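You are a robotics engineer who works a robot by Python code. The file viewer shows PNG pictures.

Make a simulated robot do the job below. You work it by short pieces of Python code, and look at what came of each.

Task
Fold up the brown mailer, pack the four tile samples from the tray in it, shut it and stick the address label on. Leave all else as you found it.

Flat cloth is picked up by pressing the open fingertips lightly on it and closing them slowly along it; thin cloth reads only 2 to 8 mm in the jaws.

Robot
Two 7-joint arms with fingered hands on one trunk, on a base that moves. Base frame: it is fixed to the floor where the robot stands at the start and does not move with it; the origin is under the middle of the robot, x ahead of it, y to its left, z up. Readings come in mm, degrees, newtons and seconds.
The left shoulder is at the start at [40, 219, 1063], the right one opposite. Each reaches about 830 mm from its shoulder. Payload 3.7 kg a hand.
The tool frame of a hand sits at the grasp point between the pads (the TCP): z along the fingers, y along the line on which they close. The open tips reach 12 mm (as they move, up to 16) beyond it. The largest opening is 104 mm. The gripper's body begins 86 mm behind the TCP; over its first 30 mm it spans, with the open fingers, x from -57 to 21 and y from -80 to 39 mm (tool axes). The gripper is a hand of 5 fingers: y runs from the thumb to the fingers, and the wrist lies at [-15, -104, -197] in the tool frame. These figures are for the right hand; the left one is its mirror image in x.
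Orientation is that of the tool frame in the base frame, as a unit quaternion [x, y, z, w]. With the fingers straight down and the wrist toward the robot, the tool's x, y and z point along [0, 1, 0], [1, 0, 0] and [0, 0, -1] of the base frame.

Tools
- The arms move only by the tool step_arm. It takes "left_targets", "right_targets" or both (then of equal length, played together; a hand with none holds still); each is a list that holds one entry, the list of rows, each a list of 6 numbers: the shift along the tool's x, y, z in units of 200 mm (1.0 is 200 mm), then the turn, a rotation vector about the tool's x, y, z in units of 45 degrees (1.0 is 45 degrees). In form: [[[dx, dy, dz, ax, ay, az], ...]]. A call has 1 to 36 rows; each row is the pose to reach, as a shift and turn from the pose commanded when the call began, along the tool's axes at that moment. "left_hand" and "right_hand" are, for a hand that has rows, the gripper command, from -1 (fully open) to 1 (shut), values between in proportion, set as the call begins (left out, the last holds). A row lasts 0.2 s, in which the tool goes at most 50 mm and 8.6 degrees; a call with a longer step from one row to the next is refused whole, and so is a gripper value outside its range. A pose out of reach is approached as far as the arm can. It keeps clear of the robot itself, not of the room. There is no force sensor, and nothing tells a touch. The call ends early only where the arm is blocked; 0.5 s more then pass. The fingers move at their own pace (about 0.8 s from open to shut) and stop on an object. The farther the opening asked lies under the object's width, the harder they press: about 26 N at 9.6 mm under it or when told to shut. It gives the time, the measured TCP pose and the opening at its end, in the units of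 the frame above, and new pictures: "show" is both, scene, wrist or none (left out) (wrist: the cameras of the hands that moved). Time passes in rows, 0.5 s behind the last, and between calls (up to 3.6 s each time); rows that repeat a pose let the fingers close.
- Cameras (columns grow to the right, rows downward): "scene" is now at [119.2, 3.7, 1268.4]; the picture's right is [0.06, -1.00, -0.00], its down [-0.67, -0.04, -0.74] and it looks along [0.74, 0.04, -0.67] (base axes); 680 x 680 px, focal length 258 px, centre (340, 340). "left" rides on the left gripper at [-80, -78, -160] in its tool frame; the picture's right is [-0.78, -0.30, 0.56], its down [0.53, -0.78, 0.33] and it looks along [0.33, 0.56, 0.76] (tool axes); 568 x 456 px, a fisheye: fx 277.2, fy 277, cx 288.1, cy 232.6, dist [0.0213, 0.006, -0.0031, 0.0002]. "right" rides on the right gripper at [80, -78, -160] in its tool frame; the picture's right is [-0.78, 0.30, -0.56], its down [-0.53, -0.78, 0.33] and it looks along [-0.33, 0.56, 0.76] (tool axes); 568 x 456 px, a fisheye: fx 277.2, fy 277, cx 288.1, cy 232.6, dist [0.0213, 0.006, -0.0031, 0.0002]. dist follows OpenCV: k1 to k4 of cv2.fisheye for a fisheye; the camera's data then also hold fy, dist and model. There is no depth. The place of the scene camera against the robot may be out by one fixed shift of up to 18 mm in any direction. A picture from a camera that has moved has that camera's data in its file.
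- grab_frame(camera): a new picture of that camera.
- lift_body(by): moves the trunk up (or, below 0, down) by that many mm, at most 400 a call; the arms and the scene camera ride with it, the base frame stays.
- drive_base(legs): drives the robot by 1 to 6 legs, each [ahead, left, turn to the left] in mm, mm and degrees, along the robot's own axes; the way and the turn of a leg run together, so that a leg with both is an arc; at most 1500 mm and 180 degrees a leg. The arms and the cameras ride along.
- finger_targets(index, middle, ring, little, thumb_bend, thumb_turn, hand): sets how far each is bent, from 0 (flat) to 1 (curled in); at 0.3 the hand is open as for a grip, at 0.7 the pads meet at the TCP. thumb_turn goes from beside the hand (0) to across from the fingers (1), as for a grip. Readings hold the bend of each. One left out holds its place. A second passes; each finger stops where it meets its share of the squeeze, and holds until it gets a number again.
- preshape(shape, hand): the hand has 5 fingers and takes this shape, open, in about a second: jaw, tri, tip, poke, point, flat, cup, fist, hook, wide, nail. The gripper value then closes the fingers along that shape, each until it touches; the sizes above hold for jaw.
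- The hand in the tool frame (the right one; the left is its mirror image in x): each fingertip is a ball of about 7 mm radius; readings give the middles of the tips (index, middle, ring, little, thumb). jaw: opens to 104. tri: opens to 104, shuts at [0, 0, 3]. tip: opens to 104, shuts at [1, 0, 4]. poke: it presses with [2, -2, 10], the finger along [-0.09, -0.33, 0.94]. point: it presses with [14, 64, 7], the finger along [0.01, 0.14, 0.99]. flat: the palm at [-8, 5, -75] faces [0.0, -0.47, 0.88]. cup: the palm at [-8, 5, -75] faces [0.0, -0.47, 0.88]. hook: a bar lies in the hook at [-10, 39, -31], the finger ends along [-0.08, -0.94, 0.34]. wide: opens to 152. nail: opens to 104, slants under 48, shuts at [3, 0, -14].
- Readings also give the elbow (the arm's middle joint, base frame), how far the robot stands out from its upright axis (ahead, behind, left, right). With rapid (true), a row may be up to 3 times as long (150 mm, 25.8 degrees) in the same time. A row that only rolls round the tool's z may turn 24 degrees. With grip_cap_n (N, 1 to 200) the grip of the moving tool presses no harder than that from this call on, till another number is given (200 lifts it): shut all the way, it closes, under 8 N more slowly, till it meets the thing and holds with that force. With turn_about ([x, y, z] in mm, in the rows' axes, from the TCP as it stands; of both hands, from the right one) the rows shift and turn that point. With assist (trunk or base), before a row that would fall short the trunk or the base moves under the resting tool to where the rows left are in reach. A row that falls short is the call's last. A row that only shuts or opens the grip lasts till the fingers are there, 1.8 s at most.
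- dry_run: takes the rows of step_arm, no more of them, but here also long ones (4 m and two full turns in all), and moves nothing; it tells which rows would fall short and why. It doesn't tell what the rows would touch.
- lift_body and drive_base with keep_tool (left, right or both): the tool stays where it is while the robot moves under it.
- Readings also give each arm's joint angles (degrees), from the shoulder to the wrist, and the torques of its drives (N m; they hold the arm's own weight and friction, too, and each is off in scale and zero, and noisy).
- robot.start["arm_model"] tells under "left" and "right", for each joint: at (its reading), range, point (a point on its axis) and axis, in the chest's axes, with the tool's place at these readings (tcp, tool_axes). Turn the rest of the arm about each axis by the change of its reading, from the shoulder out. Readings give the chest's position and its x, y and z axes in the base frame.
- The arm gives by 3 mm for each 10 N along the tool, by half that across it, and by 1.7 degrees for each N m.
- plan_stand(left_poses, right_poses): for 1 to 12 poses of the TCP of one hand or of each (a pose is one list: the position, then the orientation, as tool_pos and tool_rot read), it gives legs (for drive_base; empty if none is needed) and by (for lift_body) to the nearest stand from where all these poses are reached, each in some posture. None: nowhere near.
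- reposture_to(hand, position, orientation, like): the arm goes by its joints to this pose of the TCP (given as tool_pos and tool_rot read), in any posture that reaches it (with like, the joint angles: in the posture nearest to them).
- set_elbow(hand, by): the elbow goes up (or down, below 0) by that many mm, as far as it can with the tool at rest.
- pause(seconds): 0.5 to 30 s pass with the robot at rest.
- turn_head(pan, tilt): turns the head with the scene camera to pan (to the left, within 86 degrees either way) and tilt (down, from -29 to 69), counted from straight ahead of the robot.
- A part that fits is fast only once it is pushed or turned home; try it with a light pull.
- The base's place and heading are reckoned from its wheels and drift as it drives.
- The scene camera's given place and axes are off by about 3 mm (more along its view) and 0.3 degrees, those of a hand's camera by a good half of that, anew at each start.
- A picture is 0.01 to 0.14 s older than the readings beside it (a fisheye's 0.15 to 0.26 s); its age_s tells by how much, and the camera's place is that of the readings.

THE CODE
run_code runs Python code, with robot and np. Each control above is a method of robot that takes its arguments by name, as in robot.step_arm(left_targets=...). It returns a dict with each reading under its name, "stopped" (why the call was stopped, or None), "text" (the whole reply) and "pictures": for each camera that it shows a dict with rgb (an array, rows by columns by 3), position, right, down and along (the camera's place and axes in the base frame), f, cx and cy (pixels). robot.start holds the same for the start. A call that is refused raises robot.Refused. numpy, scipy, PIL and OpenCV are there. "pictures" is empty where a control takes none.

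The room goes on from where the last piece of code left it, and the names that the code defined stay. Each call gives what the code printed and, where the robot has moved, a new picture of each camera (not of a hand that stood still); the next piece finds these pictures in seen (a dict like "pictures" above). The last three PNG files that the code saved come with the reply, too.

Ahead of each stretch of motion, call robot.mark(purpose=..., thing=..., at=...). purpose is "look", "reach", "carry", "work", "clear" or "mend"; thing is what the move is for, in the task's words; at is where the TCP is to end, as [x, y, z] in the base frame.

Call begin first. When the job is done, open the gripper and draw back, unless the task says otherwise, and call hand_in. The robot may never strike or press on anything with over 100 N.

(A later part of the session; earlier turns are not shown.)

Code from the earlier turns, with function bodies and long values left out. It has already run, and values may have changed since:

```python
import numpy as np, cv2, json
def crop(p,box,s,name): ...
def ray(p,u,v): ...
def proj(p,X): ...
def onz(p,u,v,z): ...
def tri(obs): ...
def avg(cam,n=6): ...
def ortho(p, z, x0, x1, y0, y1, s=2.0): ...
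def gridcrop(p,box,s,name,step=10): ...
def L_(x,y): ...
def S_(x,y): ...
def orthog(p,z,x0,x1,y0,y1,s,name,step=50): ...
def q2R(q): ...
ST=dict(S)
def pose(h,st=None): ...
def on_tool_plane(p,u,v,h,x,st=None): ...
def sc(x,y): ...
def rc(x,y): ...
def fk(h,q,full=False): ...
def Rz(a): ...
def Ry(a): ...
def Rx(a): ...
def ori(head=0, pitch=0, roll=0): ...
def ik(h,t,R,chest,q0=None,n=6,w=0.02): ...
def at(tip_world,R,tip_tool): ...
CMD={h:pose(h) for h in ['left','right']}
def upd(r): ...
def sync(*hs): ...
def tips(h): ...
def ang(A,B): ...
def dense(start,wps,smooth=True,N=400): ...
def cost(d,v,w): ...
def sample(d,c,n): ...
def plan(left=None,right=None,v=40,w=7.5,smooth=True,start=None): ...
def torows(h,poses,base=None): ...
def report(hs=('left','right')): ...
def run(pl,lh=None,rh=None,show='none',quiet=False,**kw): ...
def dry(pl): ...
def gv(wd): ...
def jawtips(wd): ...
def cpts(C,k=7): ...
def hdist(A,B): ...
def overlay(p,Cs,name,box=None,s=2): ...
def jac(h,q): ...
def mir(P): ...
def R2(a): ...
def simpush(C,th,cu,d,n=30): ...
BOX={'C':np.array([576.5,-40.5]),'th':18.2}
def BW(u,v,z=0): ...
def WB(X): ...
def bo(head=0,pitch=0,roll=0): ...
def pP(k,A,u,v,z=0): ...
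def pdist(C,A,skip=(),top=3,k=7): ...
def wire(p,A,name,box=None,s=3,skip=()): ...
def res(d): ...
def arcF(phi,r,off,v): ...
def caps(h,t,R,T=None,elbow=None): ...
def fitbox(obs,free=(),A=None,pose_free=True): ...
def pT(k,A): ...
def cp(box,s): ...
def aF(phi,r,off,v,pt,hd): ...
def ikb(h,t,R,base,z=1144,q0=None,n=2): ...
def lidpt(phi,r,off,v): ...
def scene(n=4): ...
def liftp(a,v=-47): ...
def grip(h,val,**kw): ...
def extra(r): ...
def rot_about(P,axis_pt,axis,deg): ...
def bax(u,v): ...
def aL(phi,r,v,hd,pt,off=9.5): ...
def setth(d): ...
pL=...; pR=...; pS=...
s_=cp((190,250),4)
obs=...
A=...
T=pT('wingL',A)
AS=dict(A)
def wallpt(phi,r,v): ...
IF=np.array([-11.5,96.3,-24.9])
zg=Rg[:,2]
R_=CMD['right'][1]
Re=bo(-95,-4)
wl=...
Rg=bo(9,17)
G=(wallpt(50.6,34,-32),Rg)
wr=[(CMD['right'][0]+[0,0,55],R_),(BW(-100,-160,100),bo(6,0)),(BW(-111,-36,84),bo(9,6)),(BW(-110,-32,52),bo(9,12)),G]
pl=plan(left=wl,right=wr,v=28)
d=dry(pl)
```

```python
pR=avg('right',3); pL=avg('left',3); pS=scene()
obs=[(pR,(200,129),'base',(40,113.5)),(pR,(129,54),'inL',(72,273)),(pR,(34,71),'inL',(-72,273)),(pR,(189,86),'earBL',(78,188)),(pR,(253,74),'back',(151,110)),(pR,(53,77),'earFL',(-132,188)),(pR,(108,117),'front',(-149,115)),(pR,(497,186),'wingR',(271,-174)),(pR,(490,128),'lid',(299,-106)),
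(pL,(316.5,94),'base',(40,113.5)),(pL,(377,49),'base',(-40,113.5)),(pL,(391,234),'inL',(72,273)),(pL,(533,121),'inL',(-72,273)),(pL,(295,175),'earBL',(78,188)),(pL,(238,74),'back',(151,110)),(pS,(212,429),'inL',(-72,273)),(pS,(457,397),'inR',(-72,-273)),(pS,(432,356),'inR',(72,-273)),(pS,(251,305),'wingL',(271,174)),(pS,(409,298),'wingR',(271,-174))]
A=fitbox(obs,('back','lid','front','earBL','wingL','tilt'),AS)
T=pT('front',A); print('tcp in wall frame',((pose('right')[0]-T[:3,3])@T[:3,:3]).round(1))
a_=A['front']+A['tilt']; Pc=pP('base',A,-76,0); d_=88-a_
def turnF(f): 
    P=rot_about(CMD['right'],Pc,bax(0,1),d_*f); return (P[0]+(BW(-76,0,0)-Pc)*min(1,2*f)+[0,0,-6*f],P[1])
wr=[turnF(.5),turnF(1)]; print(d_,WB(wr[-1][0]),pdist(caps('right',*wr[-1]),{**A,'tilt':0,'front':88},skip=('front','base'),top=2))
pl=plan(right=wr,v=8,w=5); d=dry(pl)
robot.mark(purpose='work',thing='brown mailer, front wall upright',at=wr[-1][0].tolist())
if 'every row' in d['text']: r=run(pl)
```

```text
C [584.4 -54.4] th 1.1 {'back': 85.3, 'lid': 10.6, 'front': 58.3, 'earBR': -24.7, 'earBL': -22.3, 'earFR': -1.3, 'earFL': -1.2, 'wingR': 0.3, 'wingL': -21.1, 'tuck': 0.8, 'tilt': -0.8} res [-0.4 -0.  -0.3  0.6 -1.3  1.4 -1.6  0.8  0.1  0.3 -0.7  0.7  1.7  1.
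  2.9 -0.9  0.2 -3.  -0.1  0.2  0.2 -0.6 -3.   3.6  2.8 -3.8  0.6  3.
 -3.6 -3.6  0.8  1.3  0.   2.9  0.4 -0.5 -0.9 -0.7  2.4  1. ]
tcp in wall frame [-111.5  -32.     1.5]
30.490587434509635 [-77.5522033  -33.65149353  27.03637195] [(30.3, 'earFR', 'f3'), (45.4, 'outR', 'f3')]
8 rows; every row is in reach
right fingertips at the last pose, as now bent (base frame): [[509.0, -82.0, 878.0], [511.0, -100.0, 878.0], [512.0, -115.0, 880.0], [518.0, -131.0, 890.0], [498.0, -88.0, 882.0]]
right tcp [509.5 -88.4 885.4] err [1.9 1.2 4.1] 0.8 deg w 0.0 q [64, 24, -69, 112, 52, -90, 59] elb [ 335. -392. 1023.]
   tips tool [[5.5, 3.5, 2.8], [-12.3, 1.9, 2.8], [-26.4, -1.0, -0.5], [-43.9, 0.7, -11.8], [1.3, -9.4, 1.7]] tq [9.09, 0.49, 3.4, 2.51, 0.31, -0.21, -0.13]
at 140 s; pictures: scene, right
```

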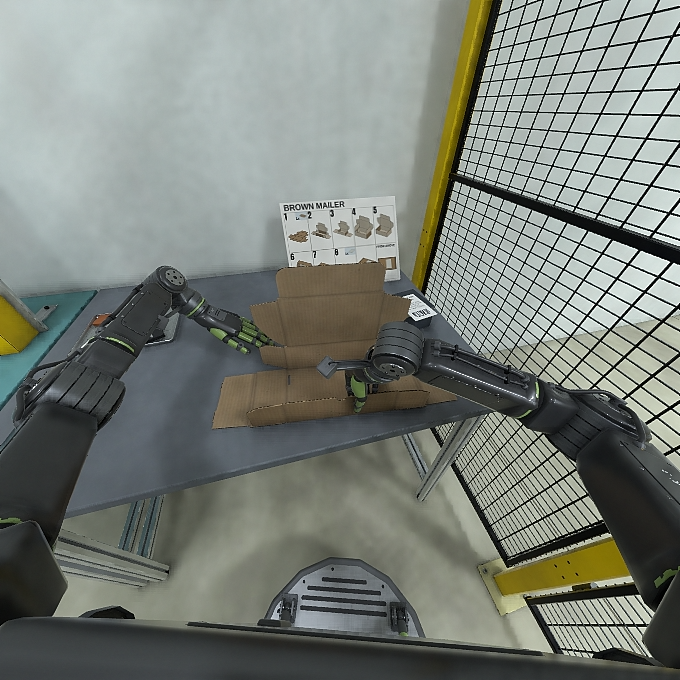

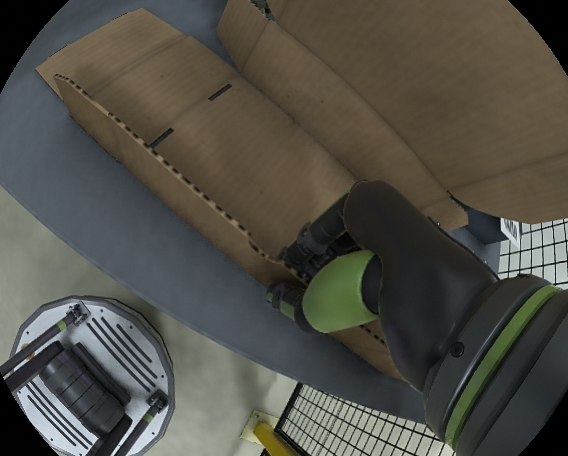

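```python
pR=avg('right',3); pL=avg('left',3); pS=scene()
obs=[(pR,(220,92),'base',(40,113.5)),(pR,(142,8),'inL',(72,273)),(pR,(36,69),'inL',(-72,273)),(pR,(216,33),'earBL',(78,188)),(pR,(275,20),'back',(151,110)),(pR,(448,193),'back',(151,-110)),(pR,(55,75),'earFL',(-132,188)),(pR,(110,113),'front',(-149,115)),(pR,(241,72),'base',(77,115)),
(pS,(212,429),'inL',(-72,273)),(pS,(225,376),'inL',(72,273))]
AS=fitbox(obs,('back','front','earBL'),{**A,'tilt':0,'front':88})
wire(pL,AS,'a.png',(150,0,568,260),2)
def sweep(h,ear,A,eps,R,rho,hh,T=None,idx=(0,1,2),gap=8.5,tau=3.):
    A2={**A,ear:eps}; M=pT(ear,A2); T=np.array(ST[h+'_fingertips'] if T is None else T)[list(idx)]
    L=(T@R.T)@M[:3,:3]; w=np.exp((L[:,2]-L[:,2].max())/tau); w/=w.sum(); c=w@L
    su=1 if 'B' in ear else -1; sv=1 if ear[-1]=='L' else -1
    tgt=np.array([su*(76+hh)-c[0],sv*(115+rho)-c[1],-gap-L[:,2].max()])
    return (M[:3,3]+M[:3,:3]@tgt,R),A2
CRt=caps('right',*pose('right'),elbow=ST['right_elbow'])
E1=[]
for eps,hd,pt,rho,hh in [(-20,-95,-4,52,26),(10,-96,-4,52,26),(40,-92,-4,52,26),(70,-80,-4,52,27),(100,-66,-4,50,28),(130,-50,-3,46,28),(152,-42,-2,44,28),(172,-36,-2,42,28)]:
    P,A2=sweep('left','earBL',AS,eps,bo(hd,pt),rho,hh); E1.append(P); C=caps('left',*P)
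    M=pT('earBL',A2); tp=((np.array(ST['left_fingertips'])@P[1].T+P[0]-M[:3,3])@M[:3,:3]-[76,115,0]).round(0).astype(int)
    print(eps,pdist(C,A2,top=3),hdist(C,CRt),tp[:4].tolist())
pl=plan(left=E1,v=12,w=5); d=dry(pl)
```

```text
C [579.5 -54.5] th 0.4 {'back': 85.4, 'lid': 10.6, 'front': 90.4, 'earBR': -24.7, 'earBL': -23.8, 'earFR': -1.3, 'earFL': -1.2, 'wingR': 0.3, 'wingL': -21.1, 'tuck': 0.8, 'tilt': 0} res [-0.7 -1.   1.3 -3.5 -3.1  0.  -0.1 -2.7  1.3  0.1  1.2  0.5 -1.2 -1.2
  0.8  0.8  1.3  1.6 -0.   1.4  0.6  1.4]
-20 [(-8.3, 'earBL', 'p0'), (28.7, 'outL', 'f0'), (41.7, 'inL', 'th')] (216.7, 'f0', 'p0') [[26, 52, -9], [23, 48, -34], [28, 62, -52], [45, 88, -67]]
10 [(-1.5, 'earBL', 'f0'), (18.5, 'outL', 'f0'), (31.6, 'inL', 'f0')] (207.3, 'f0', 'p0') [[26, 52, -9], [23, 36, -29], [28, 38, -51], [45, 52, -77]]
40 [(-1.5, 'earBL', 'f0'), (15.5, 'outL', 'f1'), (26.3, 'back', 'f1')] (188.4, 'f0', 'p0') [[26, 53, -9], [23, 29, -19], [28, 21, -40], [45, 23, -71]]
70 [(-1.5, 'earBL', 'f0'), (19.3, 'outL', 'f1'), (25.2, 'base', 'f1')] (162.0, 'f0', 'p0') [[28, 59, -9], [25, 33, -11], [30, 19, -29], [46, 12, -59]]
100 [(-1.5, 'earBL', 'f1'), (23.5, 'base', 'f1'), (23.6, 'outL', 'f1')] (129.1, 'f0', 'p0') [[30, 71, -13], [27, 45, -9], [33, 27, -22], [48, 12, -48]]
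130 [(-1.5, 'earBL', 'f1'), (16.1, 'earFL', 'thenar'), (23.0, 'back', 'f2')] (95.7, 'cam', 'cam') [[31, 70, -19], [28, 46, -8], [32, 26, -17], [47, 4, -40]]
152 [(-1.5, 'earBL', 'f1'), (15.6, 'back', 'f2'), (16.5, 'earFL', 'thenar')] (58.2, 'cam', 'cam') [[30, 70, -25], [27, 50, -9], [31, 27, -12], [45, 0, -29]]
172 [(-1.5, 'earBL', 'f2'), (5.8, 'back', 'f2'), (19.2, 'base', 'f1')] (23.7, 'cam', 'cam') [[28, 73, -31], [25, 57, -11], [29, 35, -8], [43, 5, -18]]
26 rows; every row is in reach
left fingertips at the last pose, as now bent (base frame): [[615.0, -7.0, 885.0], [637.0, 6.0, 881.0], [643.0, 28.0, 885.0], [638.0, 59.0, 898.0], [567.0, -7.0, 909.0]]
at 140 s; pictures: scene, a.png
```

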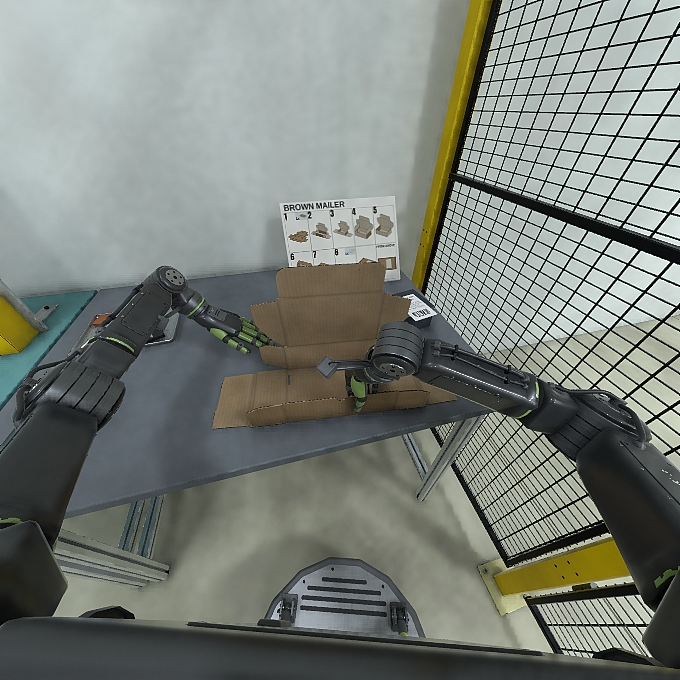

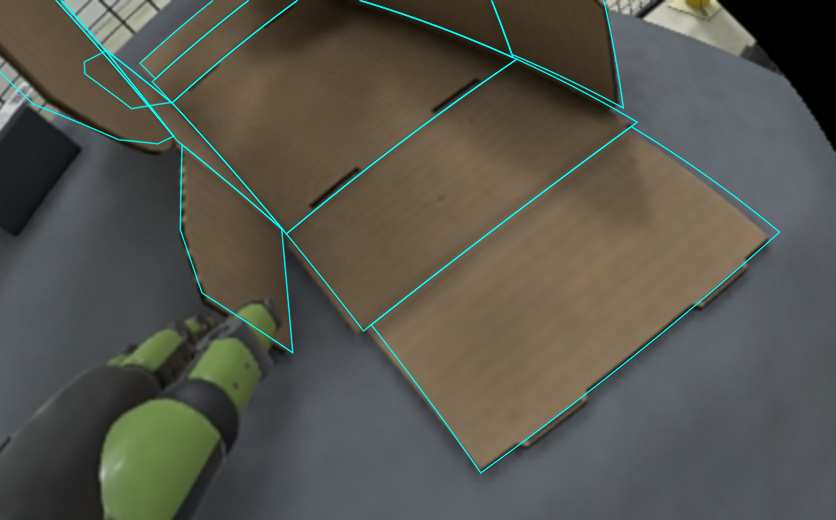

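```python
BOX['C']=BOX['C']+[1.5,0]
E1=[sweep('left','earBL',AS,eps,bo(hd,pt),rho,hh)[0] for eps,hd,pt,rho,hh in [(-12,-95,-4,54,26),(10,-96,-4,52,26),(40,-92,-4,52,26),(70,-80,-4,52,27),(100,-66,-4,50,28),(130,-54,-4,48,28),(152,-46,-4,46,28),(172,-41,-4,44,28)]]
print(hdist(caps('left',*E1[-1]),CRt),pdist(caps('left',*E1[-1]),{**AS,'earBL':172},top=3))
robot.mark(purpose='work',thing='brown mailer, left back ear',at=E1[-1][0].tolist())
r=run(plan(left=E1[:5],v=13,w=5)); pR=avg('right',2); wire(pR,{**AS,'earBL':100},'a.png',(0,0,400,260),3)
```

```text
(28.9, 'cam', 'cam') [(-1.5, 'earBL', 'f2'), (6.4, 'back', 'f2'), (18.5, 'base', 'f1')]
left tcp [555.8 156.  874.7] err [-1.6  1.5  1.8] 0.1 deg w 0.4 q [39, 62, -40, 114, 80, -69, -16] elb [ 332.  450. 1029.]
   tips tool [[-12.1, 95.9, -24.4], [10.2, 105.6, -18.6], [32.6, 98.0, -23.2], [55.2, 75.5, -36.1], [-40.1, 56.2, -47.0]] tq [7.17, 7.07, 6.83, 1.3, 0.39, 0.54, -0.09]
at 144 s; pictures: scene, left, a.png
```

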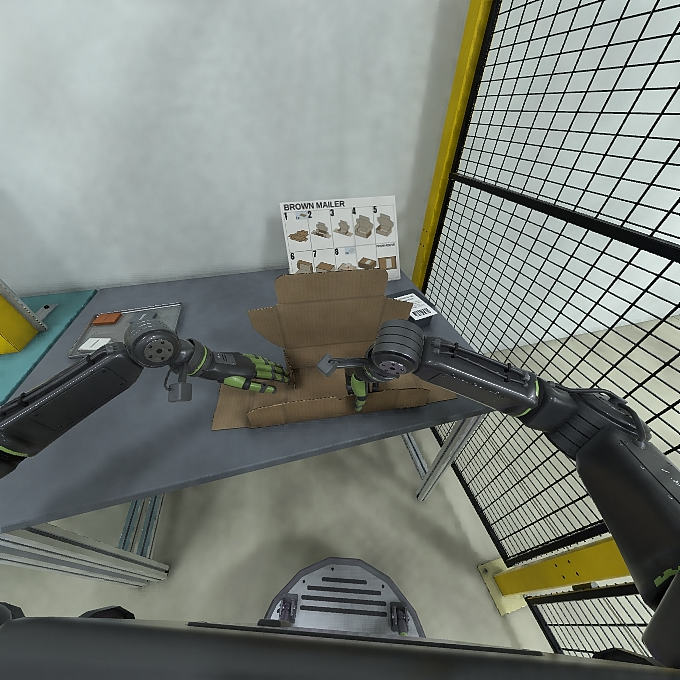

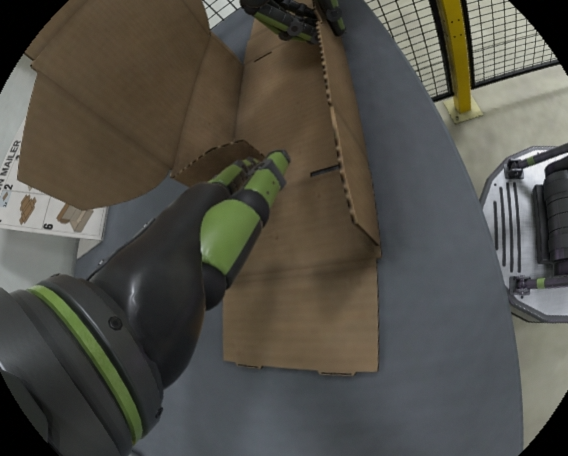

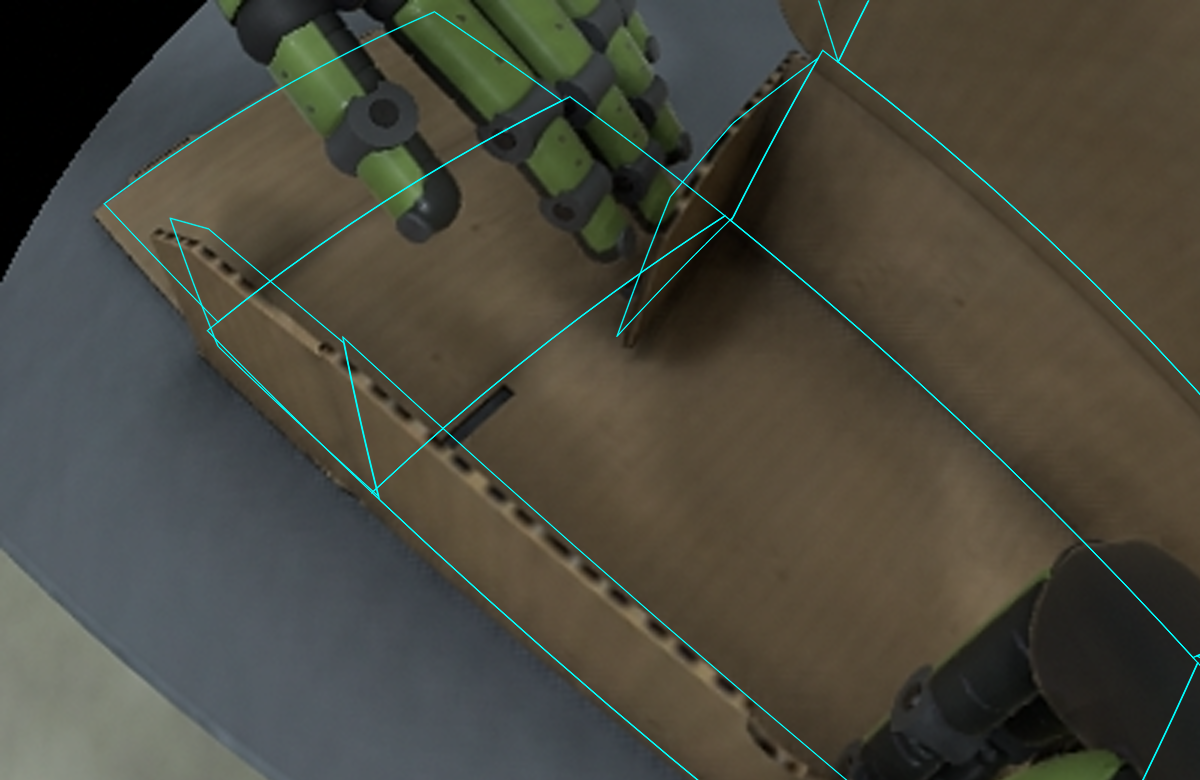

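```python
r=run(plan(left=E1[5:],v=13,w=5)); pR1=avg('right',2); wire(pR1,{**AS,'earBL':170},'a.png',(100,0,400,200),3)
back=[sweep('left','earBL',AS,eps,bo(hd,-4),rho,28)[0] for eps,hd,rho in [(135,-52,48),(100,-66,52),(62,-78,58)]]
r=run(plan(left=back,v=18,w=6.5)); pR=avg('right',2); wire(pR,{**AS,'earBL':90},'b.png',(0,0,400,260),3)
```

```text
left tcp [546.5  62.8 868.4] err [-1.6  0.1  0.5] 0.3 deg w 0.4 q [42, 46, -47, 122, 50, -81, 28] elb [372. 384. 982.]
   tips tool [[-12.1, 95.9, -24.4], [10.8, 107.3, -20.4], [31.8, 98.2, -23.6], [55.2, 75.5, -36.1], [-40.1, 56.2, -47.0]] tq [8.95, 4.86, 5.97, 1.41, -0.38, 0.35, -0.14]
left tcp [598.6 194.4 868.9] err [-0.9 -0.   0. ] 0.5 deg w 0.4 q [43, 59, -39, 97, 91, -76, -43] elb [ 344.  439. 1031.]
   tips tool [[-12.1, 95.9, -24.4], [10.5, 105.6, -19.9], [32.6, 97.7, -24.4], [55.2, 75.5, -36.1], [-40.1, 56.2, -47.0]] tq [9.06, 7.13, 6.59, 0.96, 0.53, 0.13, -0.05]
at 148 s; pictures: scene, left, a.png, b.png
```

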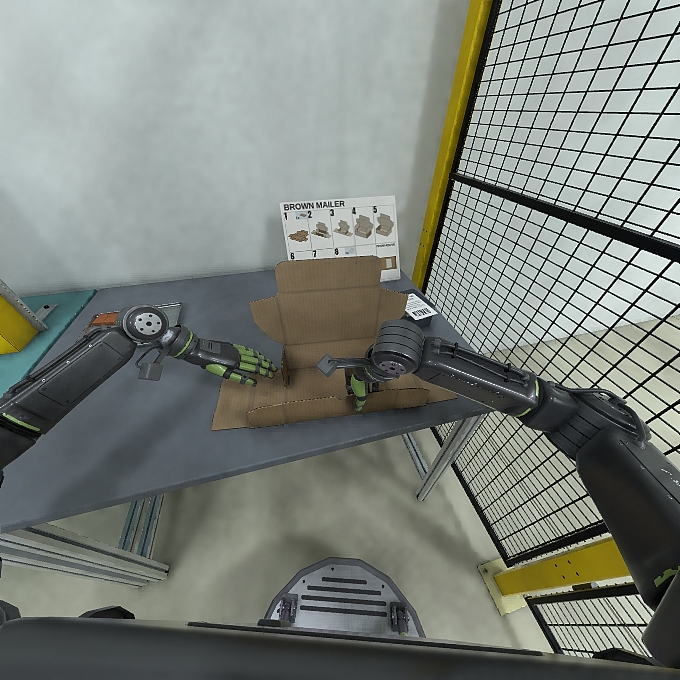

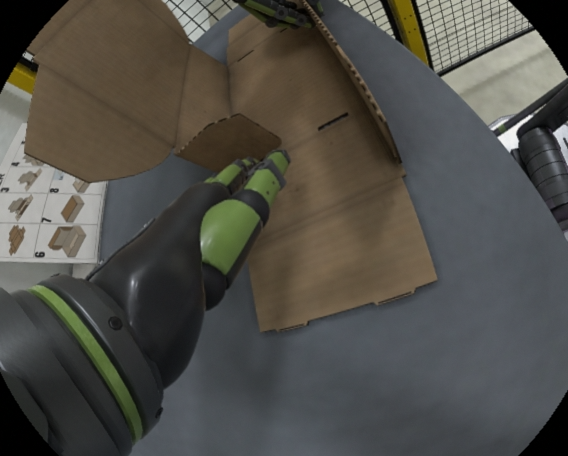

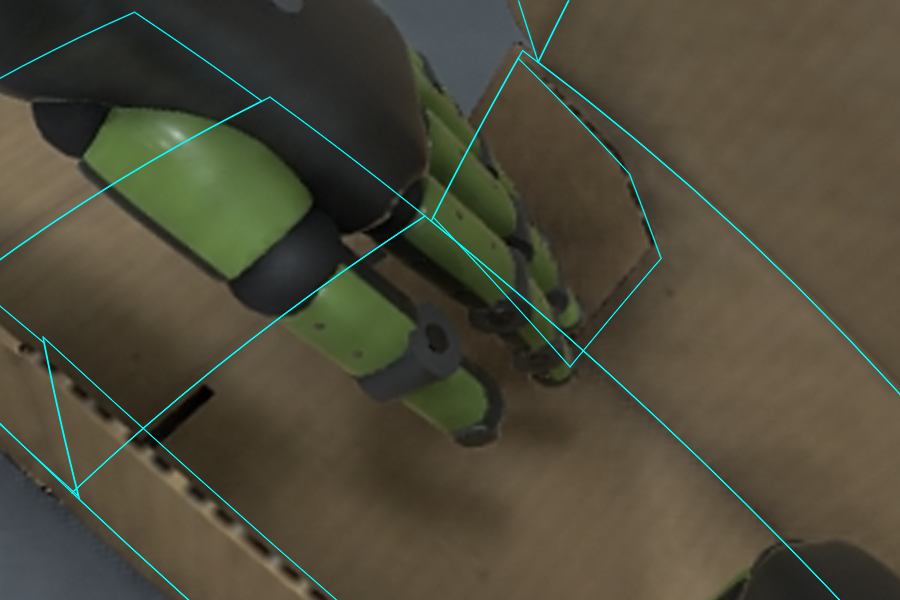

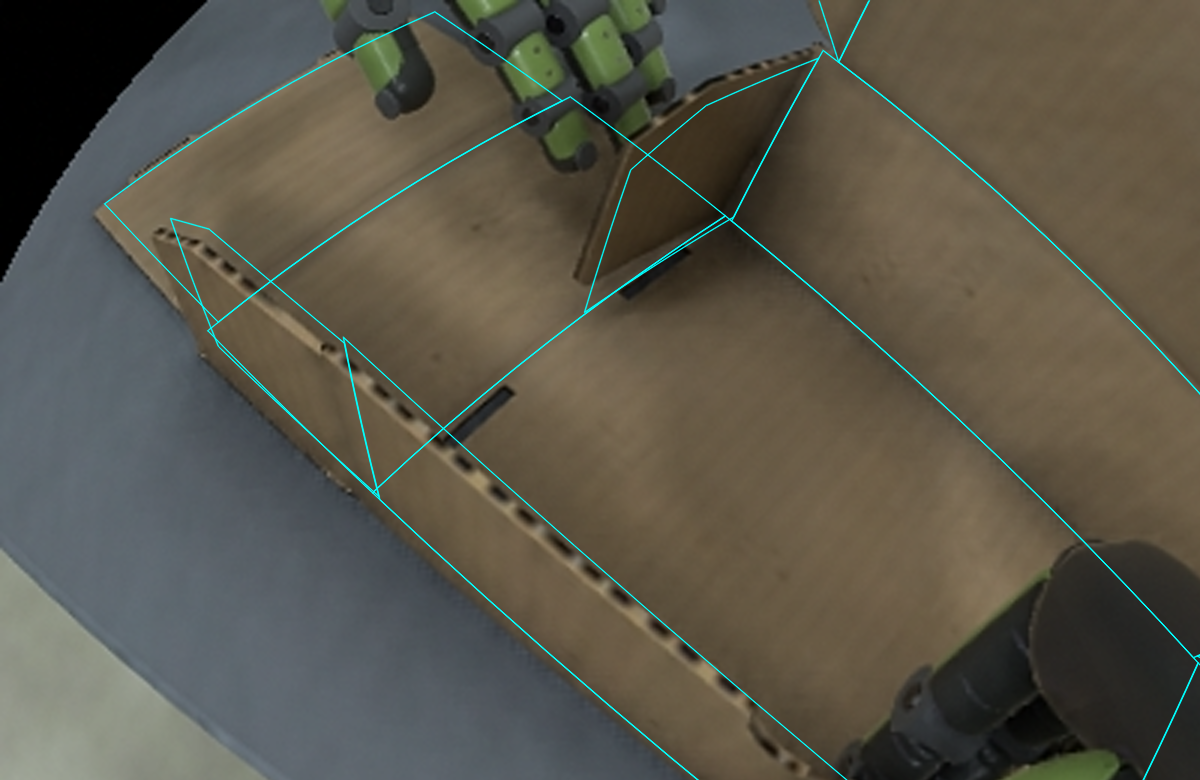

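```python
BOX['C']=BOX['C']+[-1.5,0]; AS.update(earBL=87,back=81,front=89)
T8=jawtips(8); T8[:,2]=[4,4,0,-12,3]; T8L=T8*[-1,1,1]
E2=[]
for eps,hd,pt,rho,hh in [(-12,-78,30,55,38),(15,-80,32,52,38),(50,-86,34,52,38),(90,-92,34,52,38),(125,-98,26,50,38),(150,-102,18,48,38),(173,-104,12,48,38)]:
    P,A2=sweep('left','earFL',AS,eps,bo(hd,pt),rho,hh,T=T8L,idx=(0,1,2,3)); E2.append(P); C=caps('left',*P,T8)
    M=pT('earFL',A2); tp=(((T8L@P[1].T+P[0]-M[:3,3])@M[:3,:3]-[-76,115,0])*[-1,1,1]).round(0).astype(int)
    print(eps,pdist(C,A2,top=3),hdist(C,CRt),tp[:4].tolist())
mid=(BW(-40,250,75),bo(-80,12))
pl=plan(left=[(CMD['left'][0]+bax(-5,25)+[0,0,35],CMD['left'][1]),mid],v=30); print([pdist(caps('left',*a),AS,top=1)[0] for a in pl['left']])
d=dry({'left':pl['left']+plan(left=[(BW(-120,225,60),bo(-78,26))]+E2,start={'left':mid},v=20)['left']})
```

```text
-12 [(-3.6, 'earFL', 'p3'), (35.2, 'outL', 'f3'), (38.7, 'front', 'p2')] (155.9, 'palm', 'cam') [[24, 49, -57], [23, 49, -40], [27, 50, -24], [38, 55, -9]]
15 [(-3.4, 'earFL', 'p3'), (21.2, 'outL', 'f2'), (30.5, 'front', 'p2')] (158.3, 'palm', 'cam') [[24, 26, -50], [24, 33, -34], [27, 41, -20], [38, 52, -9]]
50 [(-1.8, 'earFL', 'p2'), (7.4, 'outL', 'th'), (20.8, 'front', 'p0')] (152.8, 'p2', 'p0') [[26, 12, -31], [26, 26, -21], [29, 40, -13], [40, 55, -9]]
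90 [(-2.4, 'earFL', 'f0'), (1.6, 'earBL', 'f3'), (17.0, 'outL', 'th')] (125.5, 'p1', 'palm') [[36, 34, -9], [36, 51, -9], [40, 67, -9], [50, 82, -14]]
125 [(-6.0, 'earFL', 'f0'), (19.1, 'earBL', 'f3'), (21.6, 'base', 'th')] (89.2, 'p1', 'palm') [[38, 49, -9], [38, 64, -16], [41, 78, -24], [53, 90, -35]]
150 [(-7.1, 'earFL', 'f0'), (18.9, 'front', 'p0'), (24.4, 'base', 'th')] (63.4, 'p2', 'palm') [[38, 48, -8], [38, 59, -21], [42, 70, -33], [53, 78, -46]]
173 [(-5.5, 'earFL', 'f0'), (0.6, 'front', 'p0'), (26.4, 'base', 'th')] (48.1, 'p2', 'p0') [[38, 48, -9], [38, 54, -24], [42, 60, -39], [53, 65, -54]]
[(38.6, 'earBL', 'f1'), (43.5, 'earBL', 'f1'), (46.1, 'earBL', 'f1'), (55.3, 'earBL', 'f1')]
23 rows; every row is in reach
left fingertips at the last pose, as now bent (base frame): [[492.0, -60.0, 937.0], [511.0, -76.0, 935.0], [534.0, -71.0, 937.0], [562.0, -53.0, 945.0], [475.0, -11.0, 952.0]]
at 148 s; pictures: scene
```

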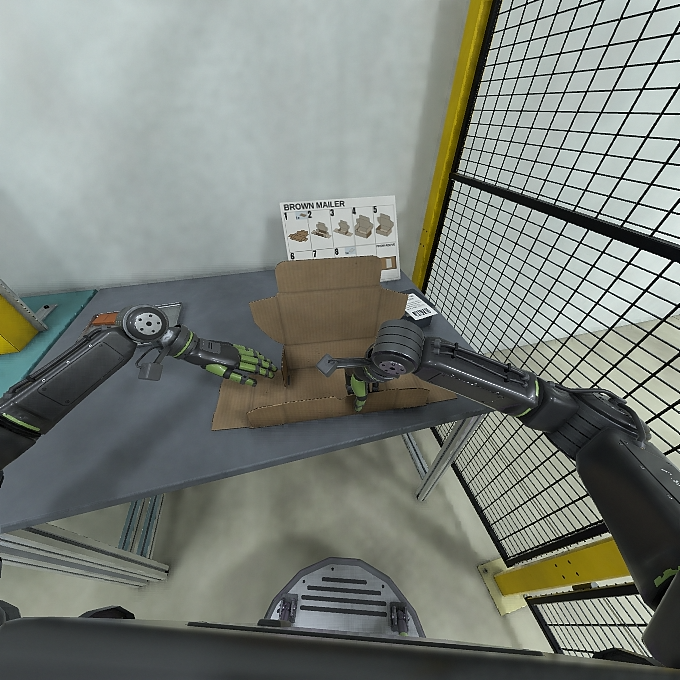

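```python
E2=[]
for eps,hd,pt,ro,rho,hh in [(-14,-76,30,6,55,38),(15,-78,32,5,52,38),(50,-86,36,0,50,38),(90,-93,40,-3,43,40),(125,-98,36,-8,48,42),(150,-101,32,-11,50,44),(173,-102,30,-12,50,45)]:
    P,A2=sweep('left','earFL',AS,eps,bo(hd,pt,ro),rho,hh,T=T8L,idx=(0,1,2,3),gap=9); E2.append(P); C=caps('left',*P,T8)
    print(eps,pdist(C,A2,top=3),hdist(C,CRt))
E2L=E2
d=dry({'left':pl['left']+plan(left=[(BW(-120,225,60),bo(-78,26))]+E2,start={'left':mid},v=20)['left']})
```

```text
-14 [(-1.0, 'earFL', 'f3'), (35.0, 'outL', 'f2'), (40.2, 'front', 'p2')] (156.9, 'palm', 'cam')
15 [(-1.0, 'earFL', 'f3'), (19.9, 'outL', 'f2'), (30.2, 'front', 'p2')] (159.0, 'palm', 'cam')
50 [(-1.0, 'earFL', 'f3'), (7.8, 'outL', 'th'), (21.4, 'front', 'p0')] (153.2, 'p2', 'p0')
90 [(-1.0, 'earFL', 'f1'), (7.9, 'earBL', 'f3'), (17.7, 'outL', 'th')] (129.0, 'p2', 'palm')
125 [(-1.0, 'earFL', 'f0'), (9.7, 'earBL', 'p3'), (21.5, 'base', 'th')] (97.1, 'p1', 'palm')
150 [(-1.0, 'earFL', 'f0'), (18.7, 'earBL', 'thenar'), (24.3, 'base', 'th')] (72.6, 'p2', 'palm')
173 [(-1.0, 'earFL', 'f0'), (7.5, 'front', 'f0'), (25.6, 'base', 'th')] (57.9, 'p2', 'palm')
23 rows; every row is in reach
left fingertips at the last pose, as now bent (base frame): [[512.0, -48.0, 966.0], [532.0, -63.0, 962.0], [554.0, -58.0, 957.0], [581.0, -38.0, 952.0], [495.0, 2.0, 971.0]]
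at 148 s; pictures: scene
```

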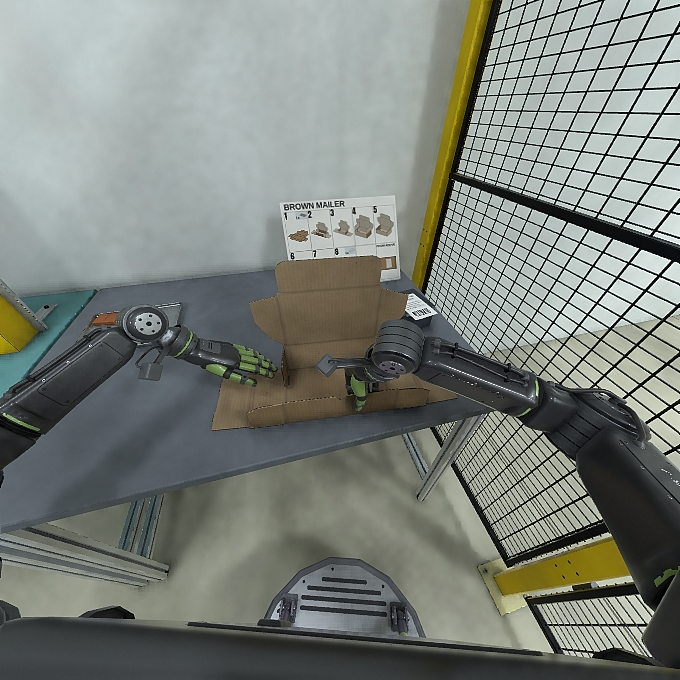

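```python
robot.mark(purpose='reach',thing='brown mailer, left front ear',at=E2[0][0].tolist())
r=run(pl,quiet=True)
r=upd(robot.preshape(shape='jaw',hand='left'))
r=run(plan(left=[(BW(-105,238,70),bo(-78,22)),(BW(-146,205,45),bo(-76,28,4)),E2[0]],v=22),lh=gv(8))
print(WB(tips('left')).round(0))
```

```text
left tcp [437.7 106.9 869.6] err [-1.6  0.3 -0.9] 0.3 deg w 7.9 q [40, 88, -77, 133, 161, -11, -110] elb [ 249.  510. 1125.]
   tips tool [[-6.1, 11.4, 4.4], [10.8, 11.1, 3.5], [27.4, 12.2, 0.4], [43.1, 14.0, -12.0], [0.2, -10.9, 3.6]] tq [2.42, 7.82, 5.3, 1.27, 0.34, -0.69, -0.1]
[[-144.  149.   17.]
 [-128.  154.   19.]
 [-112.  159.   24.]
 [ -99.  167.   37.]
 [-141.  170.    7.]]
at 153 s; pictures: scene, left
```

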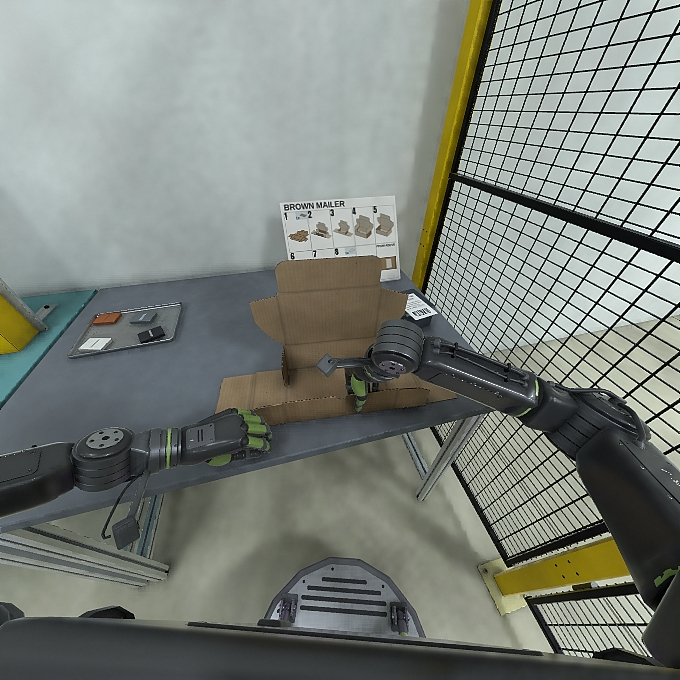

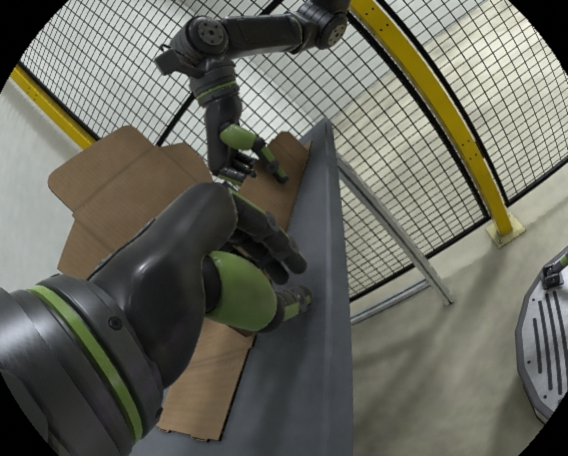

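```python
wl=[(E2[1][0]+[0,0,3],E2[1][1]),(E2[2][0]+[0,0,2],E2[2][1])]+E2[3:]
pl=plan(left=wl,v=13,w=5); d=dry(pl)
robot.mark(purpose='work',thing='brown mailer, left front ear',at=E2[-1][0].tolist())
if 'every row' in d['text']:
    r=run(pl); report(['right']); pR1=avg('right',2); wire(pR1,{**AS,'earFL':172},'a.png',(0,0,400,300),3)
```

```text
16 rows; every row is in reach
left fingertips at the last pose, as now bent (base frame): [[516.0, 12.0, 899.0], [533.0, 8.0, 896.0], [550.0, 6.0, 896.0], [567.0, 7.0, 904.0], [524.0, 30.0, 888.0]]
left tcp [524.7  22.4 896.7] err [-0.2  0.7  0.4] 0.2 deg w 6.6 q [58, 52, -70, 93, 138, -59, -69] elb [ 394.  403. 1043.]
   tips tool [[-6.1, 11.4, 4.4], [10.8, 11.1, 3.5], [27.9, 11.6, -0.3], [42.8, 12.7, -11.7], [-0.3, -11.6, 2.8]] tq [10.11, 3.29, 6.5, 0.69, 1.06, -0.61, -0.06]
right tcp [507.2 -88.6 885.3] err [-0.4  1.   4. ] 0.3 deg w 0.0 q [64, 24, -69, 112, 52, -90, 59] elb [ 340. -390. 1024.]
   tips tool [[5.5, 3.5, 2.8], [-11.0, 3.0, 2.0], [-27.6, -0.5, -2.1], [-43.9, 0.7, -11.8], [-0.9, -10.3, 1.1]] tq [9.71, 0.6, 4.04, 2.38, -0.01, 0.35, -0.14]
at 157 s; pictures: scene, left, a.png
```

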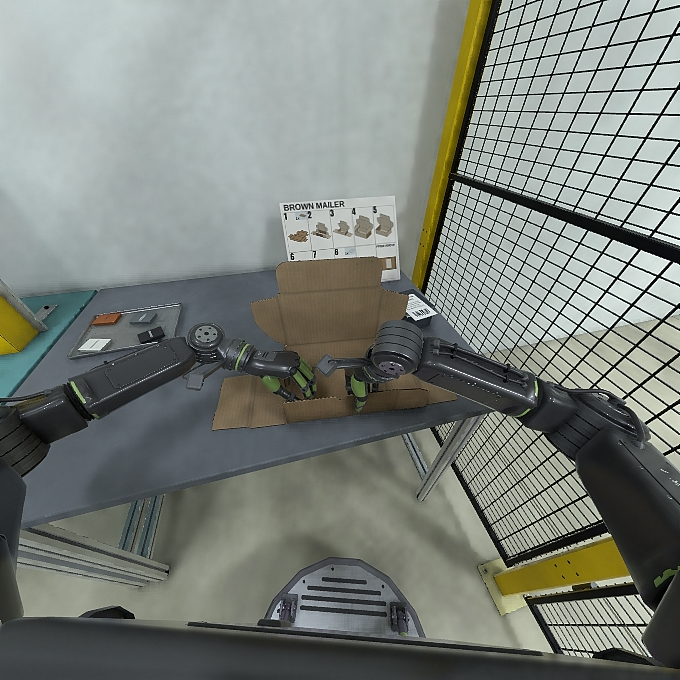

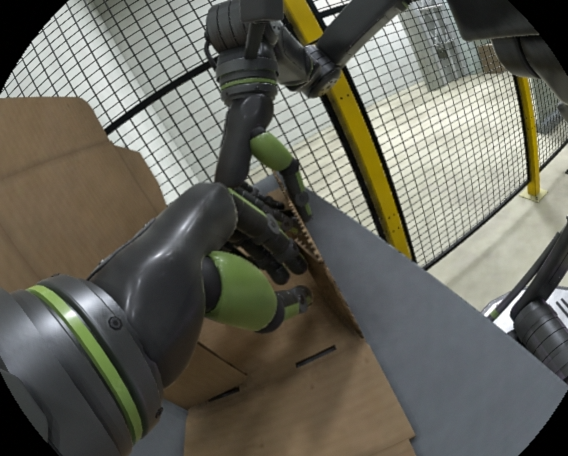

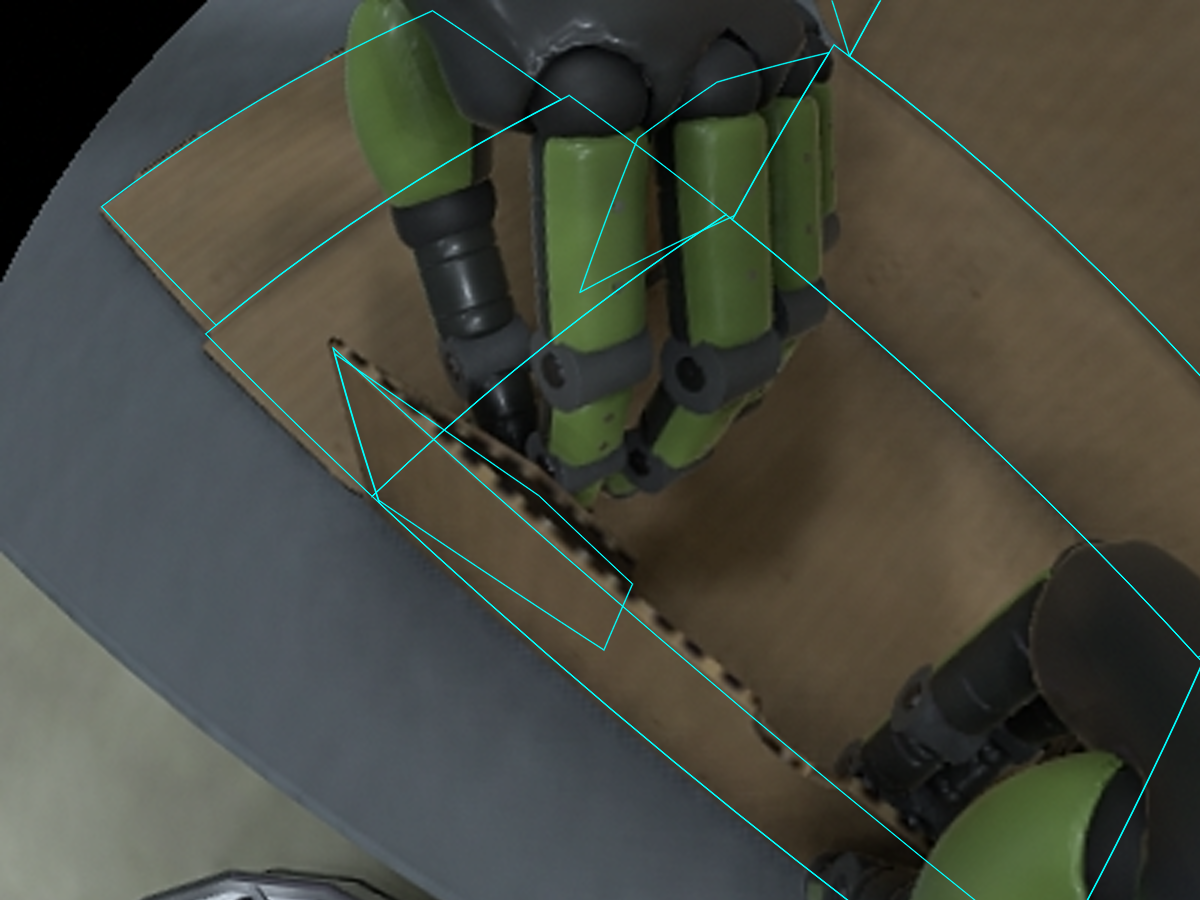

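```python
T44=jawtips(44); T44[:,2]=[4,4,0,-12,3.2]; TH=T44[4].copy(); FM=np.array([3,T44[0][1],4.])
RS=bo(-90,45)
Lpre=(at(BW(-4,296,10),RS,TH),RS)
out=[E2[4],(E2[3][0]+bax(0,10),E2[3][1]),(BW(-40,190,52),bo(-91,42))]
a=plan(left=out,v=22,w=6)
GH=CMD['right']; GU=rot_about((GH[0]+[0,0,6+10],GH[1]),BW(0,-273,0),bax(1,0),3.6); print(GU[0]-GH[0])
b=plan(left=[(BW(-10,275,62),RS),Lpre],right=[GU],start={'left':out[-1],'right':GH},v=22)
d=dry({'left':a['left']+b['left'],'right':[GH]*len(a['left'])+b['right']})
robot.mark(purpose='reach',thing='brown mailer, left side wall',at=Lpre[0].tolist())
if 'every row' in d['text']:
    r=run(a,quiet=True); pR1=avg('right',2); wire(pR1,{**AS,'earFL':90},'a.png',(0,0,400,300),3)
    nb=len(b['left']); b['right']=[GH]*(nb-4)+plan(right=[GU],start={'right':GH},v=8)['right'][-4:]
    r=run(b,lh=gv(44)); print(WB(tips('left')).round(1))
```

```text
[ 2.48541322e-02 -3.17273243e+00  3.08883365e+01]
15 rows; every row is in reach
left fingertips at the last pose, as now bent (base frame): [[566.0, 212.0, 893.0], [583.0, 212.0, 893.0], [599.0, 215.0, 895.0], [615.0, 222.0, 905.0], [572.0, 229.0, 877.0]]
right fingertips at the last pose, as now bent (base frame): [[510.0, -86.0, 909.0], [511.0, -102.0, 908.0], [512.0, -119.0, 910.0], [518.0, -135.0, 918.0], [498.0, -94.0, 913.0]]
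left tcp [571.5 222.2 887.5] err [-1.9 -0.3 -0.3] 0.3 deg w 42.7 q [20, 59, -20, 74, 144, -82, -94] elb [296. 450. 992.]
   tips tool [[-5.2, 28.7, 4.6], [10.6, 29.1, 4.3], [28.0, 28.8, -0.4], [43.1, 31.5, -12.6], [-0.1, -30.1, 3.3]] tq [7.34, 11.11, 6.07, 1.53, 1.21, -0.54, -0.07]
right tcp [507.2 -91.5 913.2] err [-0.4  1.3  1. ] 0.3 deg w 0.0 q [65, 26, -65, 113, 57, -90, 58] elb [ 339. -400. 1031.]
   tips tool [[5.5, 3.5, 2.8], [-10.9, 3.2, 4.0], [-27.9, -1.2, -0.6], [-43.9, 0.7, -11.8], [-0.9, -8.9, 1.6]] tq [11.35, 0.42, 6.01, 3.35, -0.19, 0.87, 0.03]
[[-11.  253.3  50.4]
 [  4.8 253.2  50.8]
 [ 22.2 256.8  53.9]
 [ 37.3 263.5  64.4]
 [ -6.  295.6   9.5]]
at 161 s; pictures: scene, right, left, a.png
```

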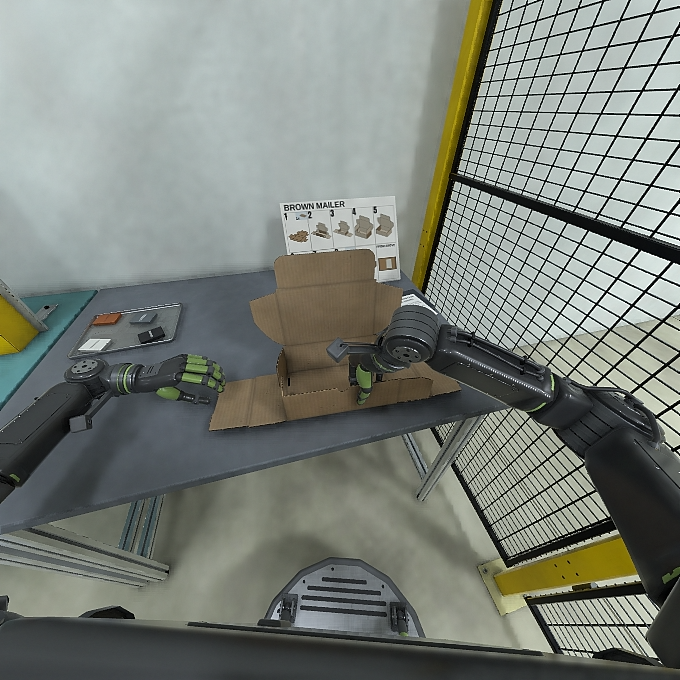

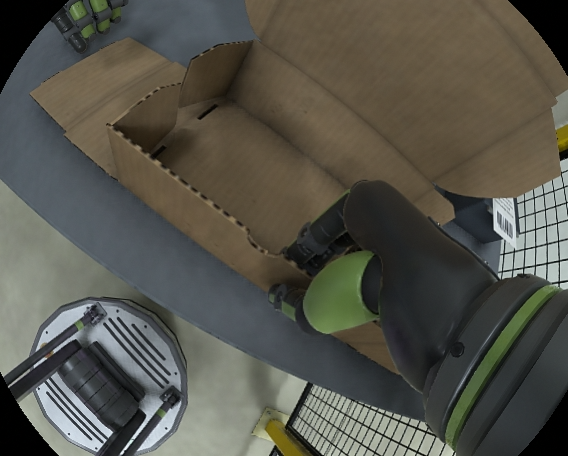

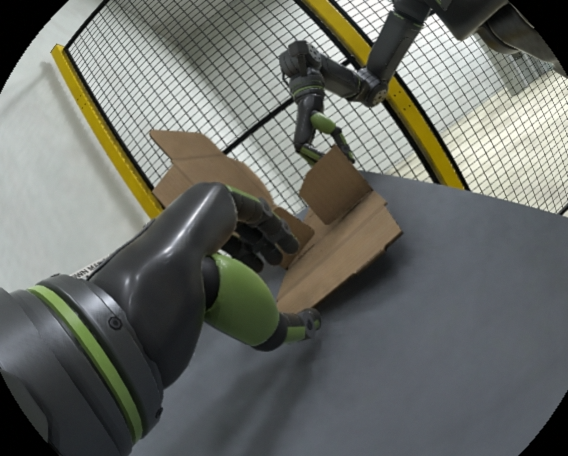

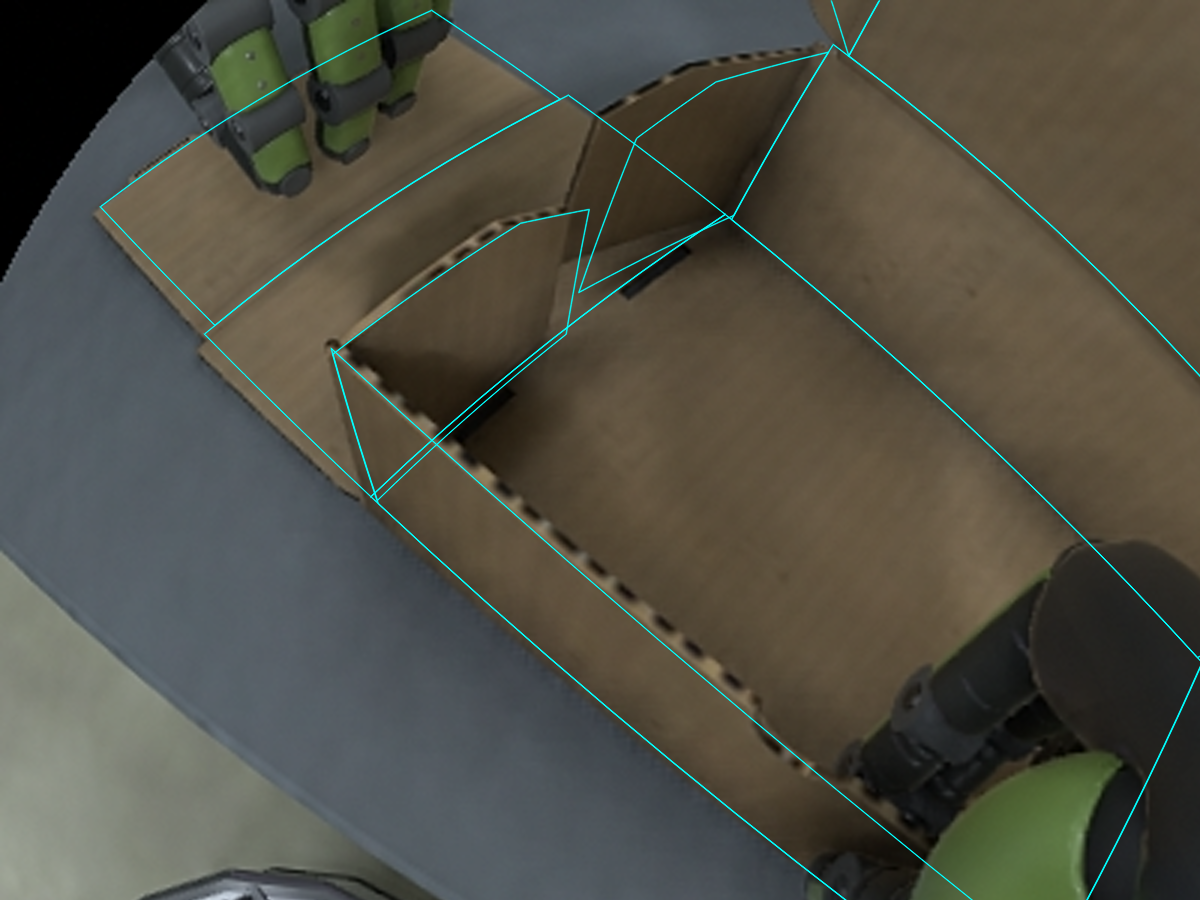

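```python
pR=avg('right',3); pL=avg('left',3); pS=scene(); BOXs=dict(BOX)
obs=[(pR,(208,112),'base',(40,113.5)),(pR,(130,37),'inL',(72,272)),(pR,(30,93),'inL',(-72,272)),(pR,(256,40),'back',(149,114)),(pR,(434,186),'back',(151,-110)),(pR,(108,125),'front',(-149,115)),(pR,(65,134),'outL',(-76,194)),
(pL,(402,233),'inL',(-72,272)),(pL,(386,202),'outL',(-76,194)),(pL,(334,144),'front',(-149,115)),(pS,(209,430),'inL',(-72,272)),(pS,(459,390),'inR',(-72,-272)),(pS,(250,301),'wingL',(271,174))]
A=fitbox(obs,('back','front','tilt','roll','dz','outL'),{**AS,'tilt':5})
for uv in [(-72,272),(-40,272),(0,272),(72,272)]: print(uv,WB(pP('inL',A,*uv)).round(1))
print(WB(tips('left')).round(1))
```

```text
C [573.5 -55.3] th 2.6 {'back': 83.4, 'lid': 10.6, 'front': 87.3, 'earBR': -24.7, 'earBL': 87, 'earFR': -1.3, 'earFL': -1.2, 'wingR': 0.3, 'wingL': -21.1, 'tuck': 0.8, 'tilt': 7.7, 'roll': -0.6, 'dz': 4.4, 'outL': -0.4} res [-0.5 -1.2  1.8 -0.3  0.6  2.3 -2.1  0.1 -1.2 -1.5 -0.4  0.3  0.9 -0.3
 -0.5 -1.7 -1.5  1.5 -1.3 -0.2  0.4  1.6  3.4  2.7 -0.2 -0.8]
(-72, 272) [-71.2 272.   20.4]
(-40, 272) [-39.5 272.   16.1]
(0, 272) [2.00e-01 2.72e+02 1.07e+01]
(72, 272) [ 71.5 272.    1. ]
[[  4.5 254.1  50.4]
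 [ 20.3 253.4  50.8]
 [ 37.8 256.3  53.9]
 [ 53.2 262.5  64.4]
 [ 11.1 296.2   9.5]]
at 161 s; pictures: none, as the robot has not moved
```

```python
TH=np.array(ST['left_fingertips'][4]); RS=bo(-90,46)
GU2=rot_about(CMD['right'],BW(76,0,0),bax(0,1),8.5); print(GU2[0]-CMD['right'][0])
a=plan(left=[(at(BW(-44,294,8.5),RS,TH),RS)],right=[GU2],v=12)
b=plan(left=[(at(BW(-44,249,8.5),RS,TH),RS)],v=12,start={'left':a['left'][-1]})
pl={'left':a['left']+b['left'],'right':a['right']+[GU2]*len(b['left'])}; d=dry(pl)
robot.mark(purpose='reach',thing='brown mailer, left side wall',at=b['left'][-1][0].tolist())
if 'every row' in d['text']: r=run(pl); print(WB(tips('left')).round(1))
```

```text
[10.12783712  0.45815856 20.57647189]
11 rows; every row is in reach
left fingertips at the last pose, as now bent (base frame): [[513.0, 150.0, 905.0], [530.0, 151.0, 905.0], [547.0, 154.0, 907.0], [562.0, 162.0, 917.0], [517.0, 192.0, 863.0]]
right fingertips at the last pose, as now bent (base frame): [[519.0, -85.0, 929.0], [520.0, -101.0, 927.0], [522.0, -119.0, 930.0], [529.0, -134.0, 937.0], [509.0, -94.0, 935.0]]
left tcp [518.4 173.3 887.5] err [-0.8  0.4  0.8] 0.4 deg w 42.7 q [0, 56, -5, 95, 139, -71, -89] elb [237. 456. 970.]
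   tips tool [[-5.2, 28.7, 4.6], [10.6, 29.1, 4.3], [28.0, 28.8, -0.4], [43.1, 31.5, -12.6], [-0.1, -30.1, 3.3]] tq [4.13, 9.99, 6.3, 1.72, 1.26, -0.42, -0.13]
right tcp [516.8 -91.9 934.7] err [-0.9  0.4  1.9] 0.3 deg w 0.0 q [69, 22, -63, 103, 66, -95, 54] elb [ 355. -382. 1047.]
   tips tool [[5.5, 3.5, 2.8], [-10.9, 3.2, 4.0], [-27.9, -1.2, -0.6], [-43.9, 0.7, -11.8], [-0.9, -8.9, 1.6]] tq [13.05, -0.28, 5.98, 2.49, 0.01, 0.76, 0.11]
[[-50.  207.6  50.6]
 [-34.2 207.5  51. ]
 [-16.8 211.   54.1]
 [ -1.6 217.8  64.5]
 [-44.8 249.5   9.3]]
at 163 s; pictures: scene, right, left
```

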